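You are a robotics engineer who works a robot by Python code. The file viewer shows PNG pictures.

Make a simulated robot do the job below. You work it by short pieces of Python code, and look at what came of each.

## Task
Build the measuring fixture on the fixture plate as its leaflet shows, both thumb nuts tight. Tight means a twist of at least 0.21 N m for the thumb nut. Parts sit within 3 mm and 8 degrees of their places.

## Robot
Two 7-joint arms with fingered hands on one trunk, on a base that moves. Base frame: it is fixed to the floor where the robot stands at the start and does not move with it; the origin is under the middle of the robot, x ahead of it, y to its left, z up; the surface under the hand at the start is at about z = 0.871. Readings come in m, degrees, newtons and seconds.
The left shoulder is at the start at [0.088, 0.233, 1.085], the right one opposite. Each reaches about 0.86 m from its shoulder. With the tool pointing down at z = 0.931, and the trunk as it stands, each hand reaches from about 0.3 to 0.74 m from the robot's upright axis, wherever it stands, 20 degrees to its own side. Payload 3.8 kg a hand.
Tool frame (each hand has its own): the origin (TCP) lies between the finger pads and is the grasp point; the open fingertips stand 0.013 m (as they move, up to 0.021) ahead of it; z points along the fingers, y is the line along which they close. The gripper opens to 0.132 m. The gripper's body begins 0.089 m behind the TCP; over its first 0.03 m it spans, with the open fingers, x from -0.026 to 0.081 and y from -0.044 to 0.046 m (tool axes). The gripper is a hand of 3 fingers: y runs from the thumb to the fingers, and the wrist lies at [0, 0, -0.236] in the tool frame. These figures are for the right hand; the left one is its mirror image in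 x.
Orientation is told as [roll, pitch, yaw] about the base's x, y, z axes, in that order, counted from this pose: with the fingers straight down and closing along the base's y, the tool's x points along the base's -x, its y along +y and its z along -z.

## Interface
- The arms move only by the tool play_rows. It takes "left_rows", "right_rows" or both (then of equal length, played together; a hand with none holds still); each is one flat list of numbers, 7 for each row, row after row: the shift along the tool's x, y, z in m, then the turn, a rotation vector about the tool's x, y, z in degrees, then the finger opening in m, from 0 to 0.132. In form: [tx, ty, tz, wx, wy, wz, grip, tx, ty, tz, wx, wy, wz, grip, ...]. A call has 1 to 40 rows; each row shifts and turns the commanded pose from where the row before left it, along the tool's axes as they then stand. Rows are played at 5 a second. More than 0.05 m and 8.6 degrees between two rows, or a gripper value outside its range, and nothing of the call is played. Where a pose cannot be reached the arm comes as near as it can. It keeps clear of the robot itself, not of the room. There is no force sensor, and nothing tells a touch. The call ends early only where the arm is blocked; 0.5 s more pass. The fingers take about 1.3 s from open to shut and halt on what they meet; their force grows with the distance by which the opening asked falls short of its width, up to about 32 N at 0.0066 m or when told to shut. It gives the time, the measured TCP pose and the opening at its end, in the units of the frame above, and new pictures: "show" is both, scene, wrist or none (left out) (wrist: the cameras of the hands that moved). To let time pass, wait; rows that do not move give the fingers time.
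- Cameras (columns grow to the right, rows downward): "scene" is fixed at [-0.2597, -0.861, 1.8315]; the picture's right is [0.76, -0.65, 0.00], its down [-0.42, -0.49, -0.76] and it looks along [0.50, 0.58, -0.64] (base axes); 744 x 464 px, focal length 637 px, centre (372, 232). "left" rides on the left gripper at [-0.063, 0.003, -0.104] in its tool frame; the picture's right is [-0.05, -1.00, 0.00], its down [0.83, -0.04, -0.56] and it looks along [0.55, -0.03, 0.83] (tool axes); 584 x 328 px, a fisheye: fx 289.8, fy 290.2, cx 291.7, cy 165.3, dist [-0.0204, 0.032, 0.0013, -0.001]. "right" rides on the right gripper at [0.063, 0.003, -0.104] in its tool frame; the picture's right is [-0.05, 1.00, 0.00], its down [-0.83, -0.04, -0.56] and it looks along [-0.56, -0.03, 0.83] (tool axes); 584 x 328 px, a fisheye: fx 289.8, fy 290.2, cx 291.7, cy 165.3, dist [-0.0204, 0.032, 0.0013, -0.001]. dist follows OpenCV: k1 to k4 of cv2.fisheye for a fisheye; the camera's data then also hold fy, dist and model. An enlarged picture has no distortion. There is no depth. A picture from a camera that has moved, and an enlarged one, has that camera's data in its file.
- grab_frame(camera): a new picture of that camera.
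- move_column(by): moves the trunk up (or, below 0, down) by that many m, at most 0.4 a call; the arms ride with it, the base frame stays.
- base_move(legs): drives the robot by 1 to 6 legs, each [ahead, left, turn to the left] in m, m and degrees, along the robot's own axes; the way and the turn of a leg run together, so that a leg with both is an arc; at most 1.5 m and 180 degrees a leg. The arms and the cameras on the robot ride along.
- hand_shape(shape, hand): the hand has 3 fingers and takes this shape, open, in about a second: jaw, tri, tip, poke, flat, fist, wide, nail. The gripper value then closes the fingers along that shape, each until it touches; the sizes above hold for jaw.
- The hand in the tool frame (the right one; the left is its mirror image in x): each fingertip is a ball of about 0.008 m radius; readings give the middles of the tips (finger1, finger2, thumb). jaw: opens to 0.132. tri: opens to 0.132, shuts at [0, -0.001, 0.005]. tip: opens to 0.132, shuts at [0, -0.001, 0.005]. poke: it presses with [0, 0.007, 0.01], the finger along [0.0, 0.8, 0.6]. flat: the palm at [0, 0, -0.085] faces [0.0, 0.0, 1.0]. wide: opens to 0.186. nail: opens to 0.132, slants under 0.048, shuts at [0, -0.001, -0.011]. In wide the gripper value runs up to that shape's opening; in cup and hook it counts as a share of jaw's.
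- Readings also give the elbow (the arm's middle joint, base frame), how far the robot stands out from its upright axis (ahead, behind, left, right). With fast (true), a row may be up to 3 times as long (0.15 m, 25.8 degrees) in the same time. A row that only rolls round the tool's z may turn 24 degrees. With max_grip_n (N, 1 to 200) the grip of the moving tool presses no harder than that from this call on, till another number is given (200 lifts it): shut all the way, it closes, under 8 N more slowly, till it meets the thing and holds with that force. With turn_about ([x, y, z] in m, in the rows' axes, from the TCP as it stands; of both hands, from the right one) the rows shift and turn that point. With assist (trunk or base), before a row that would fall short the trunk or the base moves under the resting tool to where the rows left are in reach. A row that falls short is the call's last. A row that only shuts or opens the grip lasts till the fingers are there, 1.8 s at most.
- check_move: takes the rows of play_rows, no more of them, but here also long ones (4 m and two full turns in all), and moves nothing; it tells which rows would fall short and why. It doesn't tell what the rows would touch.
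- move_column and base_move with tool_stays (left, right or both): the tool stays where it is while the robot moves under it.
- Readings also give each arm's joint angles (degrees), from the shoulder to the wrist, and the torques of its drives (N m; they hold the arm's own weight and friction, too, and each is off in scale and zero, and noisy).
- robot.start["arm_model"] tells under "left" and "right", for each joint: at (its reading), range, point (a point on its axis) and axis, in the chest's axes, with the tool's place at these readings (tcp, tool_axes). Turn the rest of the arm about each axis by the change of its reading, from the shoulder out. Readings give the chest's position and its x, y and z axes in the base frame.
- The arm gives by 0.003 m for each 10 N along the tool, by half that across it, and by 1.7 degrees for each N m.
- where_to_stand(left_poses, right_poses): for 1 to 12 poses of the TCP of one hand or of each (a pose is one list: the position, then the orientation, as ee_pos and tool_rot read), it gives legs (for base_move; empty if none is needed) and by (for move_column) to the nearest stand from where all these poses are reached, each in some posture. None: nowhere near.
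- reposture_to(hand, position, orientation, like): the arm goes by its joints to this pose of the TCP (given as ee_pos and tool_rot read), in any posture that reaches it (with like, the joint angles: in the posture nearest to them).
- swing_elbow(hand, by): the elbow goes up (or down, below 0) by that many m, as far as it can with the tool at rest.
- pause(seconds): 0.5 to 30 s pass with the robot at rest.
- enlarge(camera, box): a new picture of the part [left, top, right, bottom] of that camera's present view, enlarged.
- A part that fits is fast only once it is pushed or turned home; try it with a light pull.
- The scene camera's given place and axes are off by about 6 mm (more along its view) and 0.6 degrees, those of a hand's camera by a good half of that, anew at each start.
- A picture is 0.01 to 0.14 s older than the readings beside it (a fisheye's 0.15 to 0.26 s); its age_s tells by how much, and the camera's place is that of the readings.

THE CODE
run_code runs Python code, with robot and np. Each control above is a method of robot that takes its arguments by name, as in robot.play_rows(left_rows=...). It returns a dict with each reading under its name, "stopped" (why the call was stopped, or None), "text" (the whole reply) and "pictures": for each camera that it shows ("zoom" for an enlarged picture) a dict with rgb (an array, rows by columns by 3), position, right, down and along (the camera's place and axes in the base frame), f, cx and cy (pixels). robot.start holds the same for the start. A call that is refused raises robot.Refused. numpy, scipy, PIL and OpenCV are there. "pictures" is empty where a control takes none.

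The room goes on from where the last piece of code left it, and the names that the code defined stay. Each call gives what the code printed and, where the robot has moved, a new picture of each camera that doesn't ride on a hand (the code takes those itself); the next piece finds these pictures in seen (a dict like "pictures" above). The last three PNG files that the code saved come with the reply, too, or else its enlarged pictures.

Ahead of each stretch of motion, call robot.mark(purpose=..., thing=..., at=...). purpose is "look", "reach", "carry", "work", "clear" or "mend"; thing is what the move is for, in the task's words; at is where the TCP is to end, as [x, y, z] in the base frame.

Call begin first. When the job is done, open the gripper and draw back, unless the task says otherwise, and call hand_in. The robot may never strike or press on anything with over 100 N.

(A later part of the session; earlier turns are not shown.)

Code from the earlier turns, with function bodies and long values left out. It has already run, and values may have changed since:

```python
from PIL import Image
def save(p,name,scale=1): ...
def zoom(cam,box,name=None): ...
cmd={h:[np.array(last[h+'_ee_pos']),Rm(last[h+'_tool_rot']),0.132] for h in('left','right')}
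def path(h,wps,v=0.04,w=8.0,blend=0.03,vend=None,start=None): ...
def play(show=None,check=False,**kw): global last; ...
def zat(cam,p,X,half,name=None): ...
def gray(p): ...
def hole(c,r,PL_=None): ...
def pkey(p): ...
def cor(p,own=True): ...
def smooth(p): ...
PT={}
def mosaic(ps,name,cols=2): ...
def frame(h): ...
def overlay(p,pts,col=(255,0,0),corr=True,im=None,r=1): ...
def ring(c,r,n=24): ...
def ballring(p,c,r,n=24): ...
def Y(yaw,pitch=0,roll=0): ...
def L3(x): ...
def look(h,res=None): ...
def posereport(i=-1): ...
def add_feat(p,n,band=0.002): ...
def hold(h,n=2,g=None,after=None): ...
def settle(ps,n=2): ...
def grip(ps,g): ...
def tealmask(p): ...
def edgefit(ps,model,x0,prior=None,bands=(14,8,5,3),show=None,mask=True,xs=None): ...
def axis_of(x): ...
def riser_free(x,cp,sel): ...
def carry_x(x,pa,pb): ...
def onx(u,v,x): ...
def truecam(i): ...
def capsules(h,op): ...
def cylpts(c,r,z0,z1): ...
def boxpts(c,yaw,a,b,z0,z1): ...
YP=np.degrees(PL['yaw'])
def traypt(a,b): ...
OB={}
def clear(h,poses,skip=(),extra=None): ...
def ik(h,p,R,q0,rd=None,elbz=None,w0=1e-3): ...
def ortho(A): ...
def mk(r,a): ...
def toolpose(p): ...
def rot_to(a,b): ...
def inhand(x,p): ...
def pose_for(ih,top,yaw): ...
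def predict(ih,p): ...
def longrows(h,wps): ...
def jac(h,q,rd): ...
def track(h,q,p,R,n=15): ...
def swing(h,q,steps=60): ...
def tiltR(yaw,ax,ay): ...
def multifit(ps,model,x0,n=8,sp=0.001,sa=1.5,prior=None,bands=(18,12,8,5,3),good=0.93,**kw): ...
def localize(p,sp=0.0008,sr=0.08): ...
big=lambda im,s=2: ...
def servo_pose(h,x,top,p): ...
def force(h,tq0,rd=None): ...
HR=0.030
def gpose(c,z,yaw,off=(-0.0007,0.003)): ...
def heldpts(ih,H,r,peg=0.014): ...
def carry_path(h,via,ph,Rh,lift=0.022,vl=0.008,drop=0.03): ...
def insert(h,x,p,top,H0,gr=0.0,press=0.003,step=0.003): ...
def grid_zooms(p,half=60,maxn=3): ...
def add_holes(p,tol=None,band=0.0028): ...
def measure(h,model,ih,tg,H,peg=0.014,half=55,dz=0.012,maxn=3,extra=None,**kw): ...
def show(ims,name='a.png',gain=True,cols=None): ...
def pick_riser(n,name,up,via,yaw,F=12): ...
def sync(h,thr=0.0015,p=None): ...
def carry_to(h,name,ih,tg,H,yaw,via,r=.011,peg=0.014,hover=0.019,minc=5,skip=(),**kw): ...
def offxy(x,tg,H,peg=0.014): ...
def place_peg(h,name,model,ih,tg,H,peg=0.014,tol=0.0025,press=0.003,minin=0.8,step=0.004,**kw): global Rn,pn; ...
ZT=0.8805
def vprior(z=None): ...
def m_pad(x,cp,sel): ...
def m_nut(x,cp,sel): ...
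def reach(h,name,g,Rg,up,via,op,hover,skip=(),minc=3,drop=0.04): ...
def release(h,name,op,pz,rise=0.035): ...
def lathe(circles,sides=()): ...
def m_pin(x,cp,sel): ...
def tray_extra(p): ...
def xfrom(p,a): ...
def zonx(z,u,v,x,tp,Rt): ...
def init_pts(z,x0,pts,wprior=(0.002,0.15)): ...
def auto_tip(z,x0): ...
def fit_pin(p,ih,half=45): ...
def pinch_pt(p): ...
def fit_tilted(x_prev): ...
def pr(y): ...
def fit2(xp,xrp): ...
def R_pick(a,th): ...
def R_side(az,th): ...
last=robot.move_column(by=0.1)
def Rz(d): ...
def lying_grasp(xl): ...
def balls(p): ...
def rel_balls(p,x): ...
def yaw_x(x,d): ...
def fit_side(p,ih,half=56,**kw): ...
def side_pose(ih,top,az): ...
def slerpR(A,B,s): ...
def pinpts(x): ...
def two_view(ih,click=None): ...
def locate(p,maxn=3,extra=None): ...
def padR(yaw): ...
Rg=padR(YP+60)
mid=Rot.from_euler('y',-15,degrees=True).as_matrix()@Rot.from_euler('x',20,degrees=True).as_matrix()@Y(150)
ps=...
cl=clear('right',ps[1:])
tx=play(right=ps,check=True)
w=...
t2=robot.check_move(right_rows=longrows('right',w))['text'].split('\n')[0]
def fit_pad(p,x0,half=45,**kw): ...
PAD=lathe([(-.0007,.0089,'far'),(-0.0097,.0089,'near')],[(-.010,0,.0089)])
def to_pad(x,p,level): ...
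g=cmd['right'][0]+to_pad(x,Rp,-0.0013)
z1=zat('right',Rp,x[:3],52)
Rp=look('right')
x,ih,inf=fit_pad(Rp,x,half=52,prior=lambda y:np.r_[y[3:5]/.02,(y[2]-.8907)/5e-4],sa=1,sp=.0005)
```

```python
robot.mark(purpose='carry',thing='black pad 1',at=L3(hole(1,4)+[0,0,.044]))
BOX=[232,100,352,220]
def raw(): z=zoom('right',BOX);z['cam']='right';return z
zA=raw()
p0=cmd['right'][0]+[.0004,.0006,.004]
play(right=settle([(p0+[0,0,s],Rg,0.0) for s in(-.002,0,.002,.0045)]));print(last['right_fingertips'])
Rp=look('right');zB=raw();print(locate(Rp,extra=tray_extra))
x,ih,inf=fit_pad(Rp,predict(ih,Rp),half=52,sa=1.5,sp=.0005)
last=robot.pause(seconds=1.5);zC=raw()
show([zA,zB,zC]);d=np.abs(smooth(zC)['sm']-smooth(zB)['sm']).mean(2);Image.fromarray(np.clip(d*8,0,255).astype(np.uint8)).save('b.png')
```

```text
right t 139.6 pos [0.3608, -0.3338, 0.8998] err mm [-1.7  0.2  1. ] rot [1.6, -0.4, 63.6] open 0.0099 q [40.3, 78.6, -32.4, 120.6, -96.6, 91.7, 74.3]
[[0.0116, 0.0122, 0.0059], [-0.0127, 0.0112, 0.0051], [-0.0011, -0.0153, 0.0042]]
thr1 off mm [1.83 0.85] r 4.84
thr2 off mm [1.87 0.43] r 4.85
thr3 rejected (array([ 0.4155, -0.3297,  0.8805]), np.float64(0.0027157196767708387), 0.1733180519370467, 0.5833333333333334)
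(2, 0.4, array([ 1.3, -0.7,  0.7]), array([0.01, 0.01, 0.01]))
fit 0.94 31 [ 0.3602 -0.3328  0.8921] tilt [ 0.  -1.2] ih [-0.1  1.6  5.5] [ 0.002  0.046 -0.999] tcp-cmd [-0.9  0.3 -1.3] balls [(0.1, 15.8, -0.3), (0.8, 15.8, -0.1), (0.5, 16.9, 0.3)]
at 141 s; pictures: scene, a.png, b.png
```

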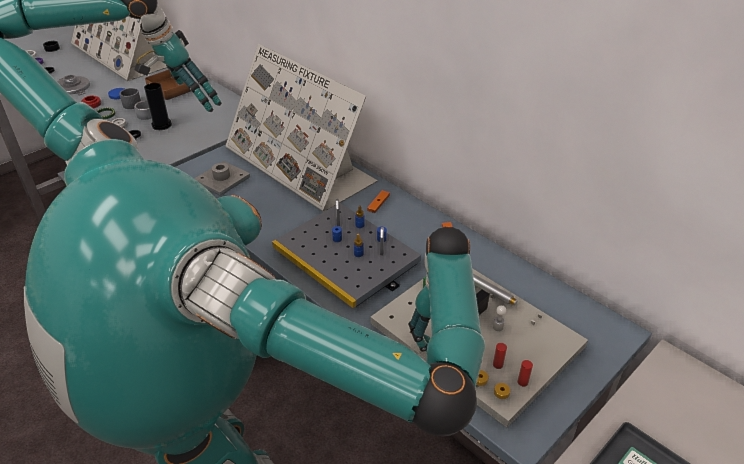

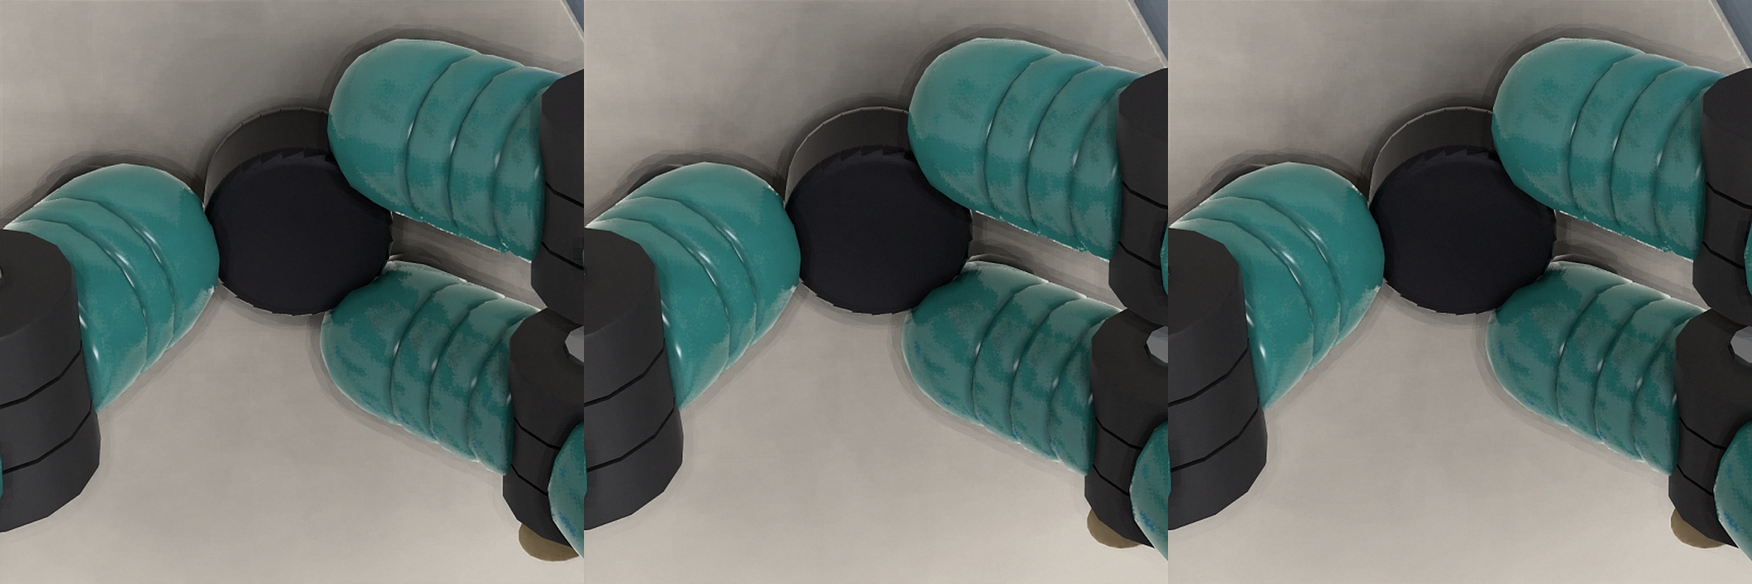

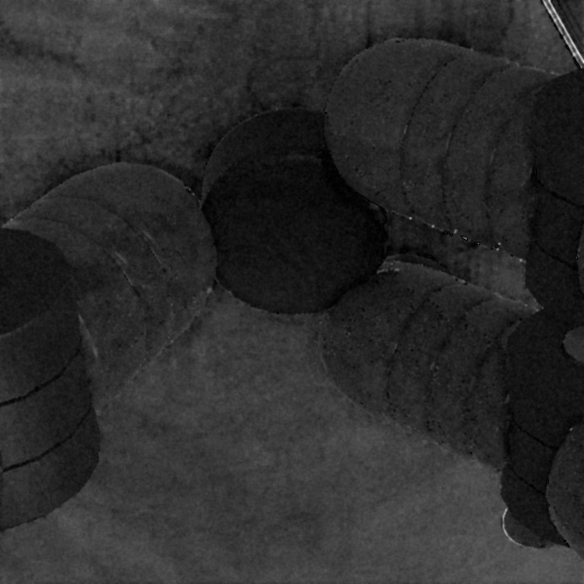

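```python
def same_grip(zA,zB,cx=300,cy=215,r=100):
    a=gray(zA)[cy-r:cy+r,cx-r:cx+r];b=gray(zB)[cy-r:cy+r,cx-r:cx+r]
    ma=a<0.55*np.median(gray(zA));mb=b<0.55*np.median(gray(zB));return round(float((ma&mb).sum()/(ma|mb).sum()),3)
p0=cmd['right'][0].copy()
play(right=settle([(p0+[0,0,s],Rg,0.0) for s in(.002,.0045,.007,.010,.014)]));print(last['right_fingertips'])
zD=raw();Rp=look('right');x,ih,inf=fit_pad(Rp,predict(ih,Rp),half=52,sa=1.5,sp=.0005);sg=same_grip(zC,zD);print('same',sg)
show([zC,zD])
if sg>0.8 and last['right_opening']>0.008:
    del OB['pad1'];tg=hole(1,4)+[0,0,HR];ph,Rh=pose_for(ih,tg+[0,0,.010+.018],YP+55)
    ps=path('right',[(cmd['right'][0]+[0,0,.03],None,None,.018),([0.42,-0.24,0.975],None,None,.032),([0.50,-0.11,1.0],Rh,None,.032),(ph+[0,0,.05],Rh,None,.025),(ph,Rh,None,.015)])
    cl=clear('right',ps[1:],extra=heldpts(ih,.01,.009,.01),skip=('riser3',));tx=play(right=ps,check=True);print(len(ps),cl,tx[:40]);assert cl[0]>8 and tx.startswith('every')
    play(right=settle(ps));zE=raw();print(last['right_fingertips'],same_grip(zD,zE))
    Rp=look('right');print(locate(Rp));x,ih,inf=fit_pad(Rp,predict(ih,Rp),half=56,sa=1.5,sp=.0005);print('peg tip-tg',(x[:3]-axis_of(x)[:,2]*.02-tg)*1e3)
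    Lp=look('left');print(locate(Lp,3));zl=zat('left',Lp,tg+[0,0,.015],18)
    show([zE]+inf['ims']+[overlay(zl,np.vstack([pinpts(x)[:36],ring(tg,.0042,10)]))])
```

```text
right t 142.6 pos [0.3621, -0.3327, 0.913] err mm [-0.4  1.3  0.2] rot [1.6, -0.4, 63.6] open 0.0089 q [41.6, 79.3, -31.5, 120.9, -94.7, 93.0, 74.6]
[[0.0116, 0.0122, 0.0059], [-0.0129, 0.0112, 0.0056], [-0.0011, -0.0153, 0.0042]]
fit 0.84 31 [ 0.3613 -0.3338  0.9081] tilt [ 1.5 -0.7] ih [1.1 1.9 4.2] [ 0.022  0.028 -0.999] tcp-cmd [ 1.1  0.2 -0.6] balls [(-1.1, 14.8, -0.3), (-1.4, 16.8, 0.4), (-0.5, 17.4, 0.1)]
same 0.914
18 (25.8, 'stud_r', 16) every row is in reach
right fingertips a
right t 146.7 pos [0.4956, -0.0326, 0.951] err mm [-0.6 -0.1  2.1] rot [1.4, 0.7, 58.6] open 0.0087 q [89.8, 32.1, -66.2, 79.8, -93.8, 94.7, 96.6]
[[0.0116, 0.0122, 0.0059], [-0.0129, 0.0112, 0.0056], [-0.0011, -0.0153, 0.0042]] 0.945
(16, 0.22, array([-0.5,  0. , -0.8]), array([ 0.06,  0.01, -0.  ]))
fit 0.93 27 [ 0.4943 -0.0313  0.9442] tilt [-1.4 -0.9] ih [-0.1  2.   5.9] [ 0.002  0.049 -0.999] tcp-cmd [-0.   0.   1.2] balls [(0.5, 15.5, -0.1), (0.7, 15.7, -0.4), (0.8, 17.4, 0.4)]
peg tip-tg [0.7749 0.6354 7.5035]
(23, 0.37, array([ 1.1, -0.1, -0.6]), array([ 0.02,  0.01, -0.06]))
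at 147 s; pictures: scene, a.png
```

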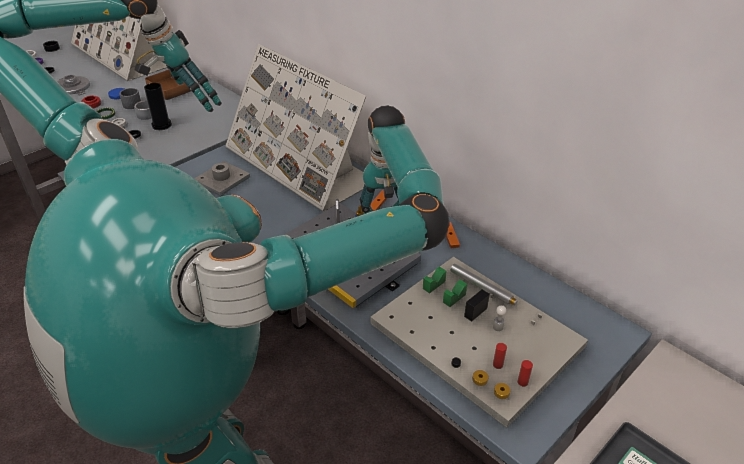

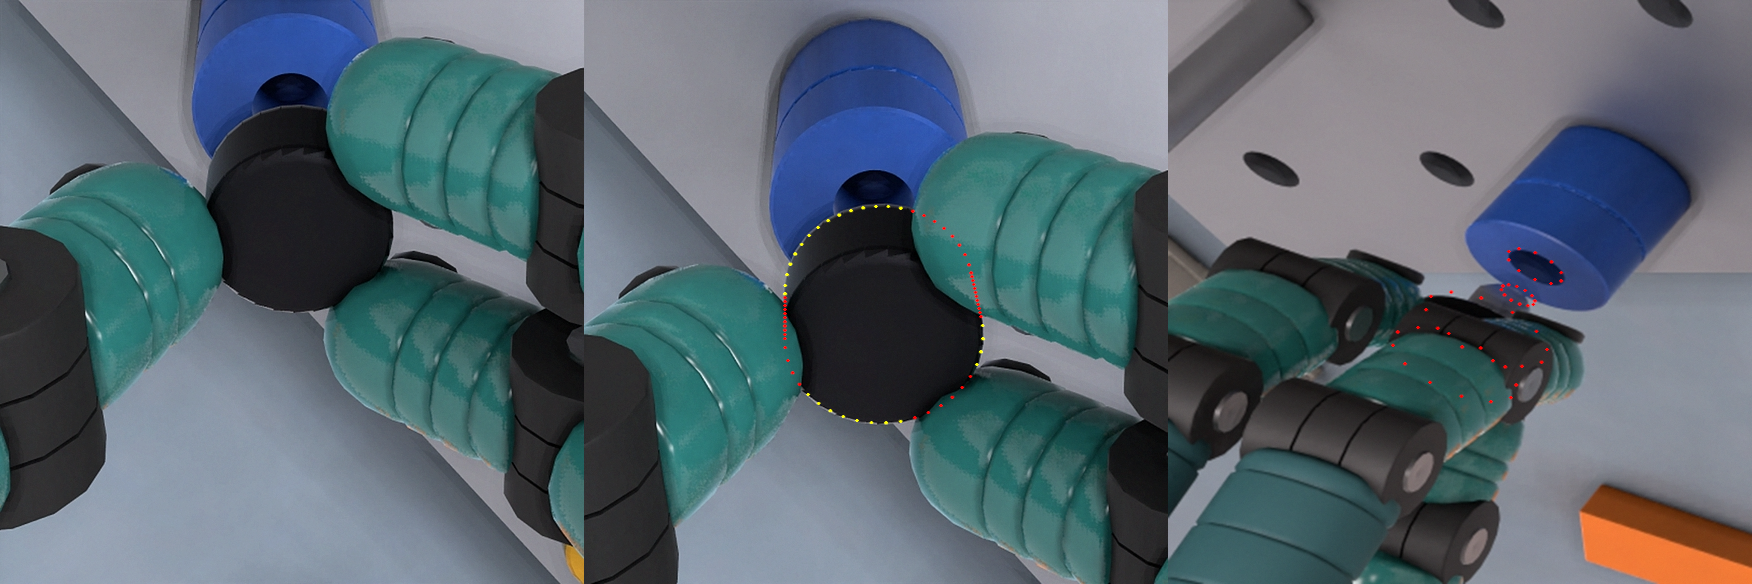

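```python
def fit_riser(zs,tg):
    xr,i3=multifit(zs,lathe([(0,.0042,'near'),(-0.01168,.011,'near'),(-.0003,.0106,'near'),(-.0293,.011,'near')],[(-.029,-.001,.011)]),[*tg,0,0],prior=lambda y:np.r_[y[3:5]/.002,(y[2]-tg[2])/1e-4],sa=0,sp=.0004,n=5,bands=(10,6,4,3),good=.85)
    print('riser',i3['inl'],np.round((xr[:3]-tg)*1e3,2));return np.array([xr[0],xr[1],tg[2]]),i3
def pad_prior(p,ih0):
    t,R=toolpose(p)
    return lambda y:np.r_[(R.T@(y[:3]-t)-ih0[0])/np.array([5e-4,1e-3,6e-4]),(R.T@axis_of(y)[:,2]-ih0[1])[:2]/np.array([.012,.03])]
IH0=(np.array([0.0,0.0019,0.005]),np.array([-0.005,0.03,-0.9995]))
tg,i3=fit_riser([inf['z'],zl],tg)
x,ih,inf=fit_pad(Rp,x,half=56,sa=1,sp=.0005,prior=pad_prior(Rp,IH0));sync('right',p=Rp)
pn,Rn=servo_pose('right',x,tg+[0,0,.0225],Rp)
play(right=settle(path('right',[(pn,Rn,None,.003)],w=2.5)))
def pad_views():
    p=look('right');locate(p);x,ih_,inf=fit_pad(p,predict(ih,p),half=56,sa=1,sp=.0005,prior=pad_prior(p,IH0));print('peg tip-tg',np.round((x[:3]-axis_of(x)[:,2]*.02-tg)*1e3,2),'seat',np.round((x[2]-tg[2]-.01)*1e3,2))
    lp=look('left');locate(lp,3);zl=zat('left',lp,tg+[0,0,.006],12)
    R=axis_of(x);pg=np.vstack([x[:3]+ring([0,0,h],r,14)@R.T for h,r in((-.0185,.0038),(-.010,.0089))])
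    show(inf['ims']+[overlay(zl,np.vstack([pg,ring(tg,.0042,10)]))]);return p,x,ih_
Rp,x,ih=pad_views()
```

```text
riser 0.74 [ 0.29  0.34 -0.19]
fit 0.9 30 [ 0.4943 -0.0314  0.9444] tilt [-1.5 -0.4] ih [-0.   2.   5.7] [-0.005  0.043 -0.999] tcp-cmd [-0.   0.   1.2] balls [(0.2, 15.5, 0.0), (0.5, 15.8, -0.4), (0.7, 17.4, 0.3)]
right t 147.8 pos [0.4968, -0.0328, 0.9459] err mm [0.8 0.6 2.2] rot [2.5, 0.0, 58.6] open 0.0087 q [88.7, 32.8, -65.8, 79.9, -93.6, 93.7, 95.8]
fit 0.87 30 [ 0.4951 -0.0328  0.9385] tilt [-0.3 -0. ] ih [-0.   2.   5.6] [-0.005  0.043 -0.999] tcp-cmd [ 1.  -0.6  0.3] balls [(0.0, 15.4, 0.0), (0.4, 15.8, -0.1), (0.6, 17.4, 0.0)]
peg tip-tg [ 1.03 -0.77  1.74] seat 11.74
at 148 s; pictures: scene, a.png
```

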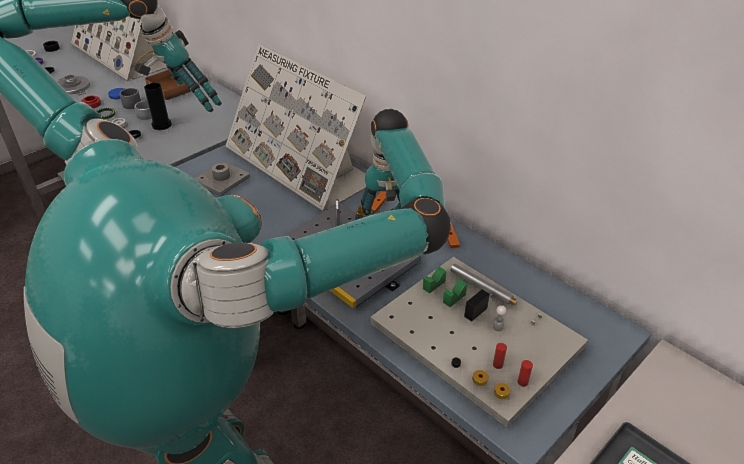

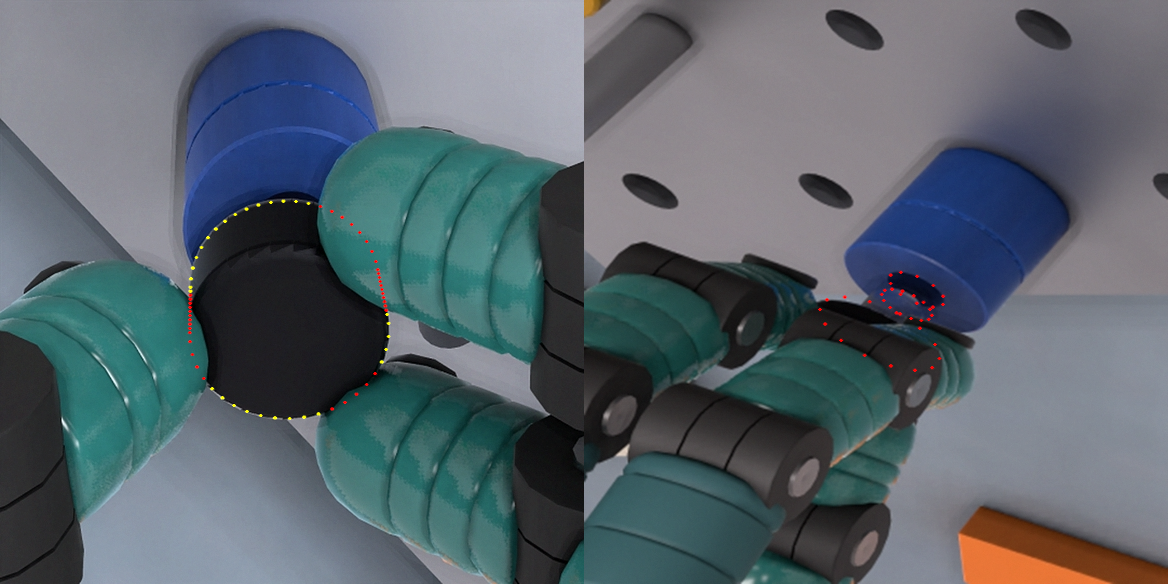

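```python
def pad_in(name):
    global Rp,x,ih,pn,Rn
    for k in range(2):
        e=(x[:3]-axis_of(x)[:,2]*.02-tg)
        if np.linalg.norm(e[:2])<0.0006: break
        play(right=settle([(cmd['right'][0]-[e[0],e[1],max(0,min(e[2]-.001,.001))],cmd['right'][1],0.0)]));Rp,x,ih=pad_views()
    e=(x[:3]-axis_of(x)[:,2]*.02-tg)
    if np.linalg.norm(e[:2])>0.0008: print('not centred');return False
    p0=cmd['right'][0]-[e[0]*.7,e[1]*.7,0];Rn=cmd['right'][1];D=x[2]-tg[2]-.010;pn=p0-[0,0,D]
    robot.mark(purpose='work',thing=name,at=L3(pn))
    play(right=settle([(p0-[0,0,s],Rn,0.0) for s in list(np.linspace(0,D+.001,8)[1:])]));Rp,x,ih=pad_views();return True
print(pad_in('black pad 1'))
```

```text
right t 148.5 pos [0.4944, -0.0309, 0.9438] err mm [-0.6  1.7  0.9] rot [2.5, 0.0, 58.6] open 0.0087 q [88.6, 32.6, -65.9, 80.2, -93.7, 93.6, 96.1]
fit 0.9 29 [ 0.4932 -0.032   0.9385] tilt [0.2 0.7] ih [0.6 1.9 4.7] [-0.005  0.03  -1.   ] tcp-cmd [0.3 0.  0.2] balls [(-0.9, 15.0, 0.2), (-0.5, 16.4, 0.1), (0.0, 17.3, -0.2)]
peg tip-tg [-1.17  0.17  1.74] seat 11.74
right t 149.2 pos [0.4955, -0.0327, 0.9445] err mm [-0.7  0.1  2.3] rot [2.5, 0.0, 58.6] open 0.0087 q [88.6, 32.7, -65.9, 80.0, -93.7, 93.6, 96.0]
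fit 0.86 29 [ 0.4942 -0.032   0.9374] tilt [-0.3 -0.1] ih [0.  2.  5.6] [-0.005  0.047 -0.999] tcp-cmd [-0.1 -0.4  0.8] balls [(0.1, 15.4, 0.0), (0.5, 15.8, -0.1), (0.6, 17.4, 0.1)]
peg tip-tg [0.12 0.02 0.72] seat 10.72
right t 151.1 pos [0.4956, -0.0323, 0.9334] err mm [-0.5  0.5  2.9] rot [2.5, 0.0, 58.6] open 0.0087 q [87.7, 32.2, -66.5, 79.7, -94.5, 92.5, 95.8]
fit 1.0 27 [ 0.4942 -0.0312  0.9259] tilt [-1.3 -1.5] ih [-0.   2.1  5.3] [-0.008  0.077 -0.997] tcp-cmd [0.1 0.3 0.7] balls [(0.1, 15.4, -0.3), (0.5, 15.7, -0.4), (-0.2, 17.5, 0.6)]
peg tip-tg [  0.59   0.45 -10.79] seat -0.81
True
at 151 s; pictures: scene, a.png
```

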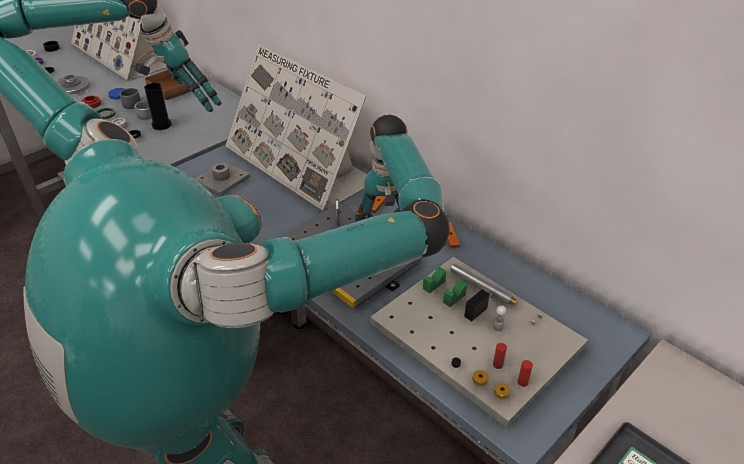

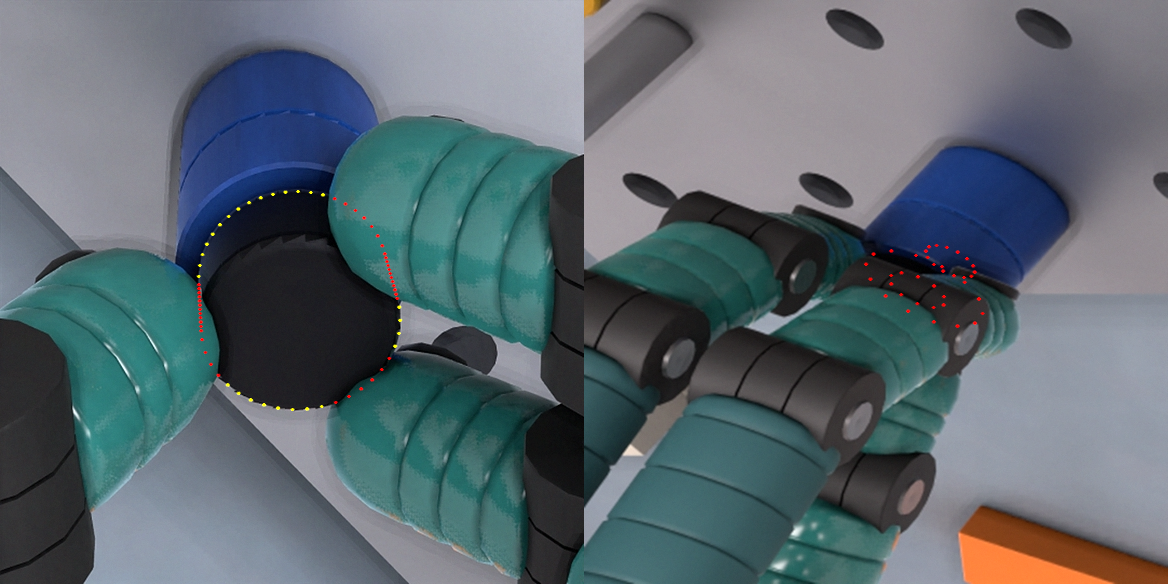

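```python
tg1=tg.copy()
up=release('right','black pad 1',0.026,cmd['right'][0][2]+.0007,rise=0.045)
OB['pad1']=cylpts(tg,0.009,tg[2],tg[2]+.01)
Rg=padR(YP+85);g=np.array([0.3637,-0.3888,ZT+.0142])-Rg@[0,.002,0]
reach('right','black pad 2',g,Rg,up,[([0.50,-0.10,1.0],Y(62)),([0.40,-0.32,0.975],None)],0.026,0.012,skip=('pad2',),drop=0.03)
Rp=look('right');print(locate(Rp,extra=tray_extra))
x,ih,inf=fit_pad(Rp,np.array([0.3637,-0.3888,0.8905,0,0]),prior=lambda y:np.r_[vprior()(y),(y[2]-.8905)/5e-4],sa=0)
Lp=look('left');locate(Lp,3);zl=zat('left',Lp,tg1+[0,0,.003],14)
xp,ip=multifit(zl,PAD,[*(tg1+[0,0,.01]),0,0],prior=lambda y:np.r_[(y[:2]-tg1[:2])/3e-4,y[3:5]/.01],sa=0,sp=.0003,n=3,bands=(10,6,4,3));print('pad1 seat',(xp[:3]-tg1)*1e3,ip['inl'])
show(inf['ims']+ip['ims'])
```

```text
right t 152.5 pos [0.4956, -0.0324, 0.9335] err mm [-0.5  0.4  2.3] rot [2.5, 0.0, 58.6] open 0.0252 q [87.7, 32.2, -66.5, 79.8, -94.5, 92.5, 95.8]
15 (15.4, 'stud_r', 1) every row is in reach
right fingertips at the last pose, as 
right t 155.9 pos [0.3636, -0.3865, 0.9062] err mm [-2.1  2.3 -0.4] rot [1.7, -0.2, 88.5] open 0.0255 q [56.2, 93.0, -56.9, 116.6, -87.8, 77.2, 40.1]
thr1 off mm [ 1.02 -0.98] r 4.78
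thr2 off mm [ 1.12 -0.69] r 4.79
thr3 off mm [ 1.19 -0.46] r 4.8
(3, 0.46, array([ 0.4, -0.3, -1.3]), array([-0.06, -0.02,  0.05]))
fit 0.71 68 [ 0.3634 -0.3888  0.8905] tilt [ 0. -0.] ih [ 0.9 -0.3 15.9] [-0.002  0.032 -0.999] tcp-cmd [-2.   0.9 -0.2] balls [(11.5, 24.0, -0.0), (10.3, 24.2, -0.0), (10.9, 21.7, 0.0)]
pad1 seat [-0.0897 -0.1183  9.9234] 0.85
at 156 s; pictures: scene, a.png
```

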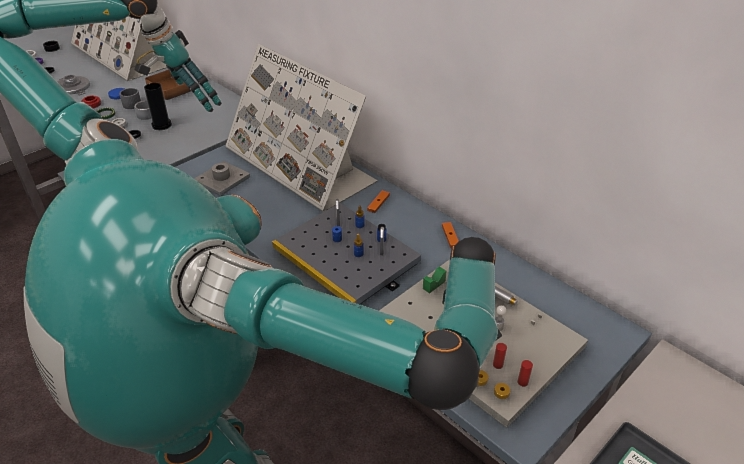

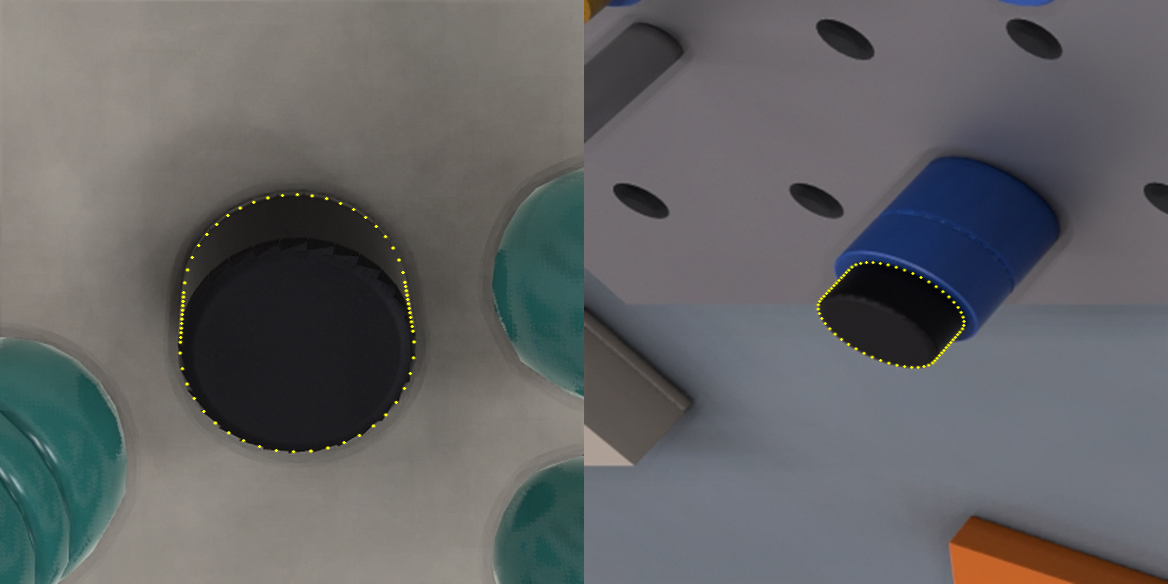

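```python
sync('right',thr=0,p=Rp)
g=cmd['right'][0]+to_pad(x,Rp,-0.0004)
play(right=settle(path('right',[(g+[0,0,.004],None,0.022,.008),(g,None,.022,.003)],blend=0)))
Rp=look('right');locate(Rp,extra=tray_extra)
x,ih,inf=fit_pad(Rp,x,half=52,prior=lambda y:np.r_[vprior()(y),(y[2]-.8905)/4e-4],sa=0,sp=.0005);d=to_pad(x,Rp,-.0011);print('shift',d*1e3)
assert np.linalg.norm(d)<0.004
g=cmd['right'][0]+d
play(right=[(g,Rg,.022),(g,Rg,.022),(g,Rg,0.0),(g,Rg,0.0)]+settle([(g-[0,0,.0012],Rg,0.0),(g-[0,0,.0024],Rg,0.0)]),max_grip_n=3);print(last['right_fingertips'])
Rp=look('right');locate(Rp,extra=tray_extra);print('balls over tray',(balls(Rp)[:,2]-ZT)*1e3)
x,ih,inf=fit_pad(Rp,x,half=52,prior=lambda y:np.r_[y[3:5]/.02,(y[2]-.8905)/4e-4],sa=1,sp=.0005);zA=raw();show([zC,zA]+inf['ims'])
```

```text
re-based by [-1.8  1.3 -0.4]
right t 157.2 pos [0.365, -0.3879, 0.896] err mm [-0.7  0.6  1.1] rot [1.6, -0.2, 88.5] open 0.0229 q [55.3, 92.0, -57.4, 115.8, -89.1, 76.3, 40.0]
thr1 off mm [0.39 1.29] r 4.82
thr2 off mm [0.39 0.96] r 4.82
thr3 off mm [0.36 0.78] r 4.84
fit 0.74 68 [ 0.3634 -0.3886  0.8903] tilt [-0.  0.] ih [-0.6  2.6  4.9] [-0.002  0.029 -1.   ] tcp-cmd [ 0.4 -0.7  0.2] balls [(0.3, 20.3, 0.0), (1.3, 20.4, 0.0), (0.3, 22.3, -0.0)]
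shift [-0.6193  0.5794 -1.7556]
right t 159.7 pos [0.3668, -0.3871, 0.8957] err mm [1.7 0.8 5. ] rot [1.3, -0.1, 88.4] open 0.0129 q [55.2, 91.9, -57.3, 115.8, -89.3, 76.1, 40.0]
[[0.0122, 0.0136, 0.0056], [-0.0124, 0.0124, 0.0052], [0.0001, -0.0152, 0.003]]
thr2 off mm [-1.88 -3.37] r 4.71
thr3 off mm [-1.94 -2.21] r 4.72
balls over tray [ 8.7023  9.1439 10.6494]
fit 0.97 32 [ 0.3645 -0.3877  0.8899] tilt [-0.  -0.9] ih [-0.6  2.3  4.7] [-0.003  0.039 -0.999] tcp-cmd [ 1.7 -0.5  3.8] balls [(-0.5, 17.1, -0.2), (-0.1, 15.5, -0.2), (1.0, 17.6, 0.3)]
at 160 s; pictures: scene, a.png
```

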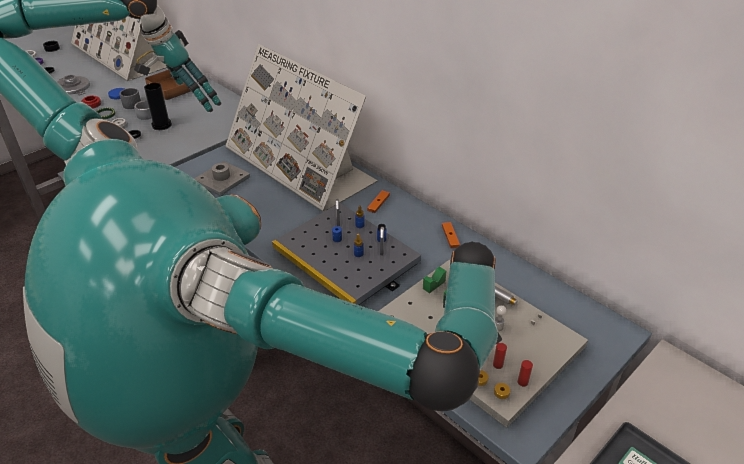

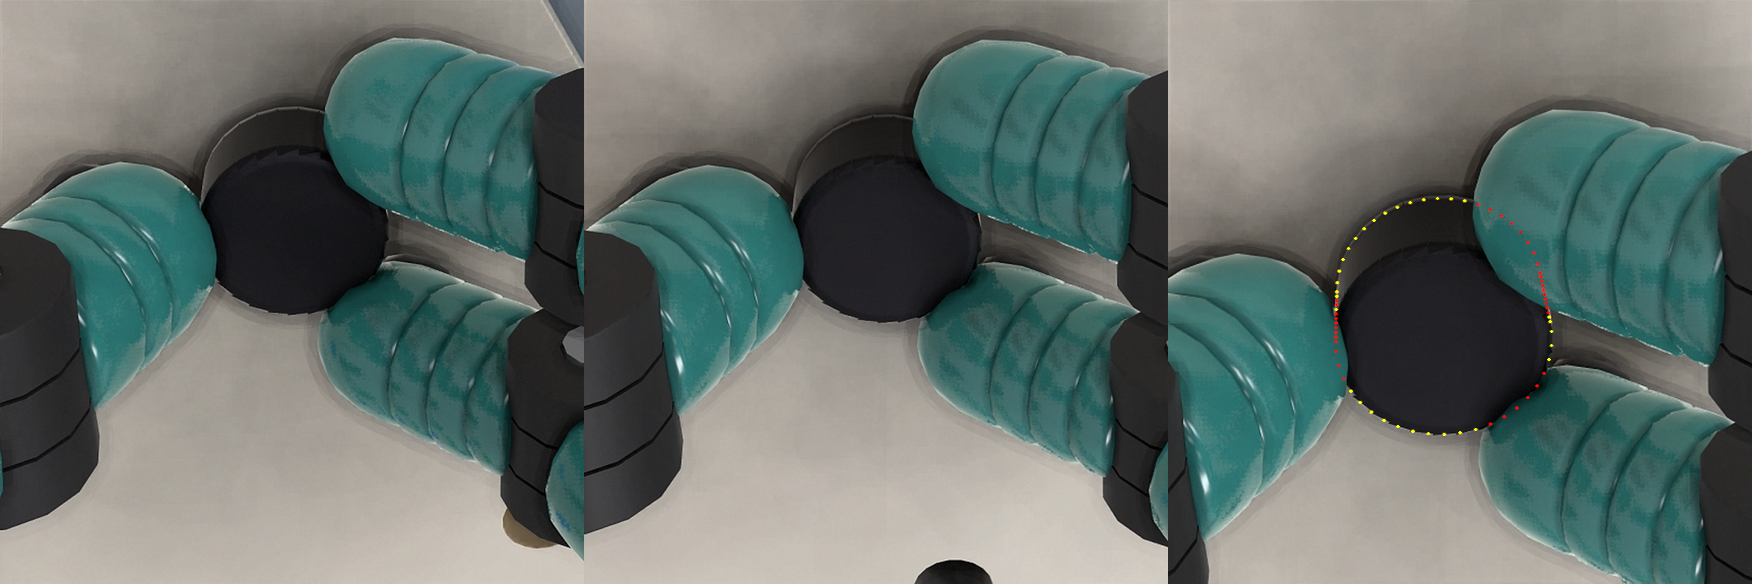

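```python
robot.mark(purpose='carry',thing='black pad 2',at=L3(hole(-1,2)+[0,0,.044]))
p0=cmd['right'][0]+[.0006,-.0002,.0036]
play(right=settle([(p0+[0,0,s],Rg,0.0) for s in(-.002,-.0005,-.0005,.002,.005)]));print(last['right_fingertips'])
zB=raw();sg=same_grip(zA,zB);Rp=look('right');locate(Rp,extra=tray_extra);x,ih,inf=fit_pad(Rp,predict(ih,Rp),half=52,sa=1,sp=.0005,prior=pad_prior(Rp,IH0));print('same',sg);show([zA,zB])
if sg>0.85:
    p0=cmd['right'][0].copy();play(right=settle([(p0+[0,0,s],Rg,0.0) for s in(.002,.0045,.007,.010,.014)]))
    zD=raw();sg=same_grip(zB,zD);print('same',sg,last['right_fingertips']);show([zA,zB,zD])
```

```text
right t 161.2 pos [0.3668, -0.3891, 0.9] err mm [ 1.1 -1.   0.7] rot [1.5, -0.1, 88.5] open 0.0121 q [55.5, 92.2, -57.0, 115.7, -88.6, 76.7, 39.7]
[[0.0119, 0.0118, 0.0043], [-0.0124, 0.0124, 0.0052], [0.0001, -0.0152, 0.003]]
thr1 off mm [0.71 1.8 ] r 4.81
thr2 off mm [0.66 1.61] r 4.81
thr3 off mm [0.6  1.47] r 4.82
fit 0.94 33 [ 0.3648 -0.3896  0.8944] tilt [0.3 1.2] ih [0.1 2.  3.8] [ 0.001  0.01  -1.   ] tcp-cmd [ 1.2 -1.5 -1.2] balls [(-0.4, 15.3, 0.1), (-1.4, 16.3, 0.3), (0.6, 17.2, -0.3)]
same 0.944
right t 162.8 pos [0.3646, -0.3894, 0.9133] err mm [-1.1 -1.3 -0. ] rot [1.6, -0.1, 88.5] open 0.0121 q [56.5, 93.2, -56.1, 116.2, -87.1, 78.1, 39.5]
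same 0.946 [[0.0119, 0.0118, 0.0043], [-0.0124, 0.0124, 0.0052], [0.0001, -0.0152, 0.003]]
at 163 s; pictures: scene, a.png
```

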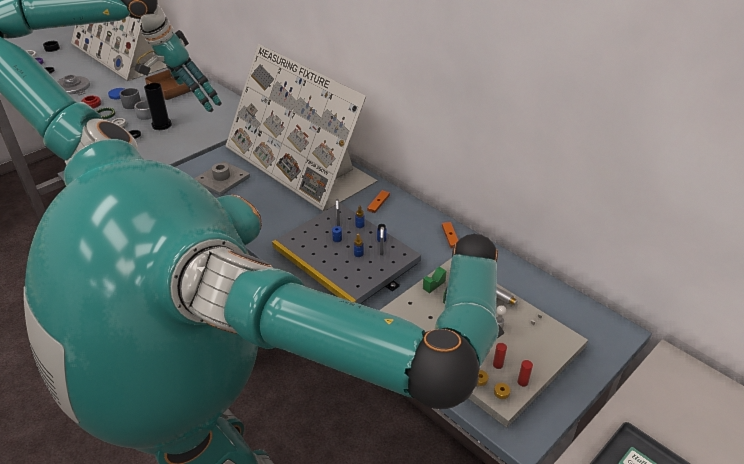

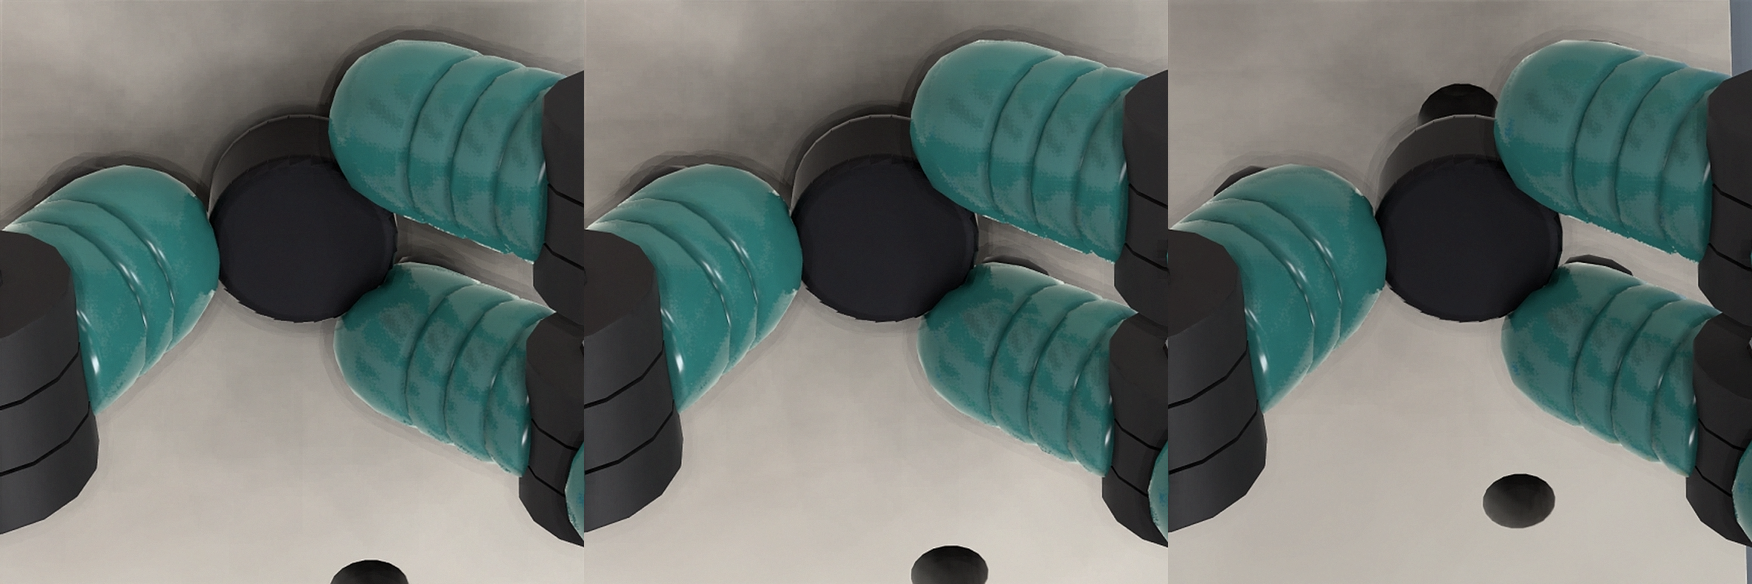

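```python
IH0=(np.array([-0.0005,0.0022,0.0049]),np.array([-0.002,0.029,-0.9996]));ih=IH0
def pad_prior(p,ih0):
    t,R=toolpose(p)
    return lambda y:np.r_[(R.T@(y[:3]-t)-ih0[0])/np.array([4e-4,6e-4,1e-4]),(R.T@axis_of(y)[:,2]-ih0[1])[:2]/np.array([.003,.01])]
del OB['pad2'];tg=hole(-1,2)+[0,0,HR];ph,Rh=pose_for(ih,tg+[0,0,.010+.016],YP+55)
ps=path('right',[(cmd['right'][0]+[0,0,.03],None,None,.018),([0.38,-0.25,0.975],Y(75),None,.032),([0.39,-0.02,0.99],Rh,None,.032),(ph+[0,0,.03],Rh,None,.025),(ph,Rh,None,.012)])
cl=clear('right',ps[1:],extra=heldpts(ih,.01,.009,.01),skip=('riser2',));tx=play(right=ps,check=True);print(len(ps),cl,tx[:40]);assert cl[0]>8 and tx.startswith('every')
play(right=settle(ps));zE=raw();sg=same_grip(zD,zE);print(last['right_fingertips'],sg)
Rp=look('right');print(locate(Rp));Lp=look('left');locate(Lp,3)
tg,i3=fit_riser([zat('right',Rp,tg,50),zat('left',Lp,tg-[0,0,.01],16)],tg)
Rp,x,ih=pad_views();sync('right',p=Rp)
```

```text
20 (29.5, 'stud_l', 16) every row is in reach
right fingertips a
right t 167.4 pos [0.4201, 0.0321, 0.9481] err mm [ 1.  -1.3  0.5] rot [1.3, -0.4, 58.4] open 0.0121 q [90.7, 27.4, -67.6, 91.8, -94.0, 93.4, 113.4]
[[0.0119, 0.0118, 0.0043], [-0.0124, 0.0124, 0.0052], [0.0001, -0.0152, 0.003]] 0.926
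(9, 0.35, array([-0.3,  0.5,  0. ]), array([-0.05, -0.01,  0.08]))
riser 0.77 [-0.25 -0.26 -0.24]
fit 1.0 31 [0.4198 0.0339 0.9422] tilt [ 0.2 -0.3] ih [-0.7  1.9  4.9] [-0.002  0.026 -1.   ] tcp-cmd [ 2.1 -1.3 -0.5] balls [(0.9, 16.0, -0.1), (0.0, 15.7, 0.0), (1.5, 17.2, 0.0)]
peg tip-tg [ 2.81 -0.86  5.45] seat 15.45
re-based by [ 2.  -1.1 -0.4]
at 167 s; pictures: scene, a.png
```

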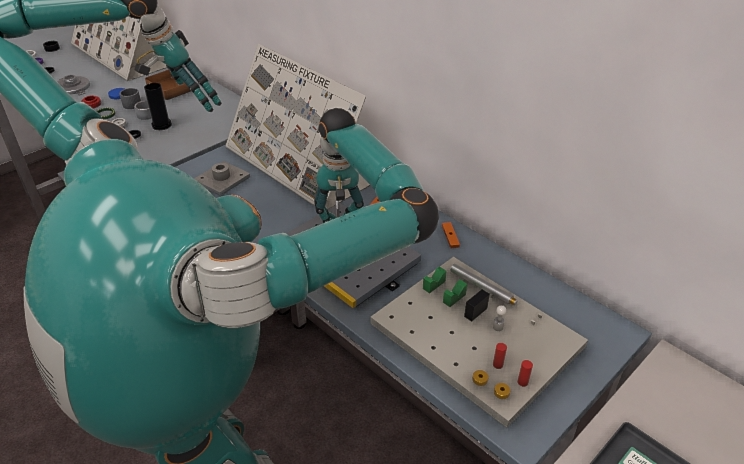

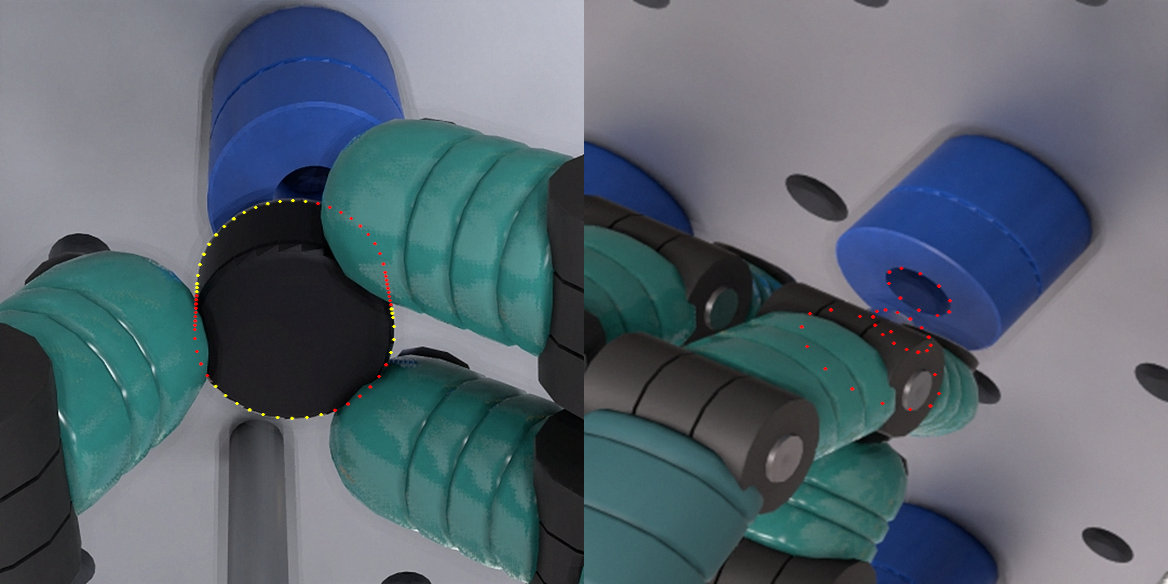

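```python
pn,Rn=servo_pose('right',x,tg+[0,0,.0218],Rp)
play(right=settle(path('right',[(pn,cmd['right'][1],None,.003)])))
Rp,x,ih=pad_views();print(pad_in('black pad 2'))
```

```text
right t 168.5 pos [0.4194, 0.0339, 0.9427] err mm [ 1.   0.7 -0.8] rot [1.3, -0.4, 58.4] open 0.0121 q [90.4, 27.2, -67.9, 91.9, -94.3, 93.1, 113.7]
fit 0.97 32 [0.4181 0.0352 0.938 ] tilt [ 0.1 -0.5] ih [-0.7  2.   4.9] [-0.002  0.028 -1.   ] tcp-cmd [ 1.   0.2 -0.6] balls [(0.9, 16.0, -0.2), (0.0, 15.6, 0.0), (1.4, 17.2, 0.1)]
peg tip-tg [1.2  0.46 1.32] seat 11.31
right t 169.2 pos [0.4159, 0.0329, 0.9442] err mm [-1.3  0.1  1. ] rot [1.3, -0.4, 58.4] open 0.0118 q [90.3, 27.4, -67.9, 92.6, -94.3, 93.1, 114.1]
fit 0.94 32 [0.4166 0.0352 0.9382] tilt [ 0.  -0.7] ih [-0.7  2.   4.9] [-0.002  0.033 -0.999] tcp-cmd [ 0.7  0.7 -0.2] balls [(0.9, 16.0, -0.2), (0.4, 15.6, -0.0), (1.3, 17.3, 0.2)]
peg tip-tg [-0.26  0.46  1.47] seat 11.47
right t 171.1 pos [0.4154, 0.0327, 0.9333] err mm [-2.   0.3  2.6] rot [1.3, -0.4, 58.4] open 0.0119 q [89.3, 27.1, -68.6, 92.6, -95.4, 92.2, 114.2]
fit 0.57 14 [0.4153 0.0348 0.9266] tilt [ 0.3 -0.3] ih [-0.2  2.   4.9] [-0.002  0.025 -1.   ] tcp-cmd [-0.5  1.   0.8] balls [(0.7, 14.8, -0.1), (-0.0, 15.1, 0.1), (2.2, 15.4, 0.0)]
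peg tip-tg [ -1.73   0.09 -10.09] seat -0.09
True
at 171 s; pictures: scene, a.png
```

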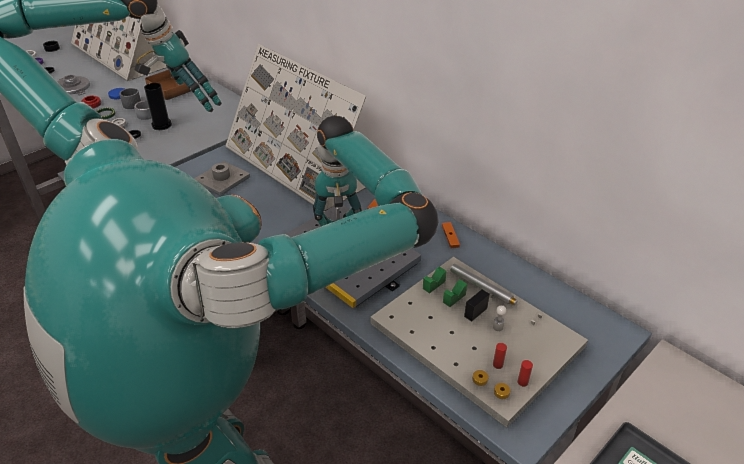

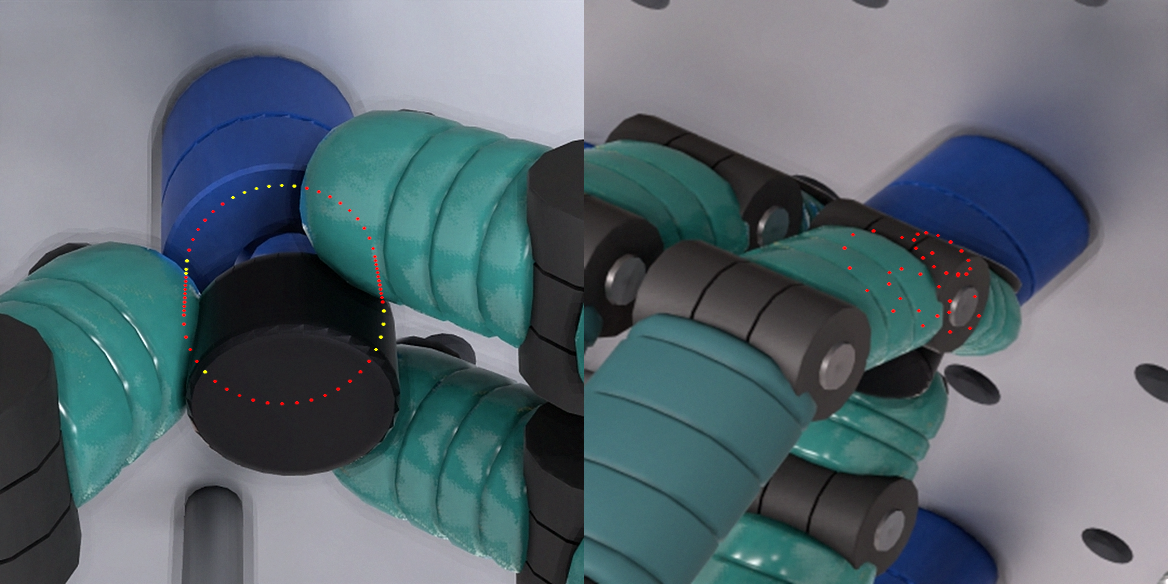

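```python
print(last['right_fingertips'])
z=zat('right',Rp,tg+[0,0,.012],45)
PAD2=lathe([(-.0007,.0089,'far'),(-0.0095,.0089,'near'),(-.0008,.0089,'near')],[(-.010,0,.0089),(-.0175,-.011,.0038)])
t,R=toolpose(Rp);best=None
for ang in(10,18,26):
    a=R@np.array([-np.sin(np.radians(ang)),0.03,-np.cos(np.radians(ang))]);x0=xfrom(tg+R@[.001,.001,0]+a*.019,a)
    x,inf=multifit(z,PAD2,x0,sa=3,sp=.0012,n=8,good=.95)
    if best is None or inf['inl']*inf['n']>best[1]['inl']*best[1]['n']: best=(x,inf)
x,inf=best;a=axis_of(x)[:,2]
print(inf['inl'],inf['n'],'top',(x[:3]-tg)*1e3,a,np.degrees(np.arccos(a[2])),'peg tip',(x[:3]-a*.02-tg)*1e3,inhand(x,Rp),rel_balls(Rp,x))
xr,i3=multifit(z,lathe([(0,.0042,'near'),(-0.01168,.011,'near'),(-.0003,.0106,'near'),(-.0293,.011,'near')],[(-.029,-.001,.011)]),[*tg,0,0],prior=lambda y:np.r_[(y[2]-tg[2])/2e-4],sa=1,sp=.0006,n=8,bands=(12,7,4,3));print('riser',(xr[:3]-tg)*1e3,np.degrees(xr[3:]),i3['inl'])
sc=zoom('scene',[315,195,365,240]);show(inf['ims']+i3['ims']+[np.clip(z['rgb']*2.2,0,255).astype(np.uint8)],gain=False);save(sc,'b.png')
```

```text
[[0.0116, 0.0109, 0.0044], [-0.0117, 0.0118, 0.0052], [0.0, -0.0134, 0.0023]]
0.63 67 top [-1.833   1.3471 21.5585] [-0.0406  0.2319  0.9719] 13.615777449975015 peg tip [-1.0219 -3.2907  2.1206] (array([-0.0015,  0.003 , -0.0067]), array([-0.1848,  0.179 , -0.9663])) [(-11.7, 14.8, 0.4), (-8.0, 16.1, -3.8), (-11.9, 14.5, 2.2)]
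riser [-1.2081  0.133   0.0305] [-0.218  -1.6835] 0.7
at 171 s; pictures: a.png, b.png
```

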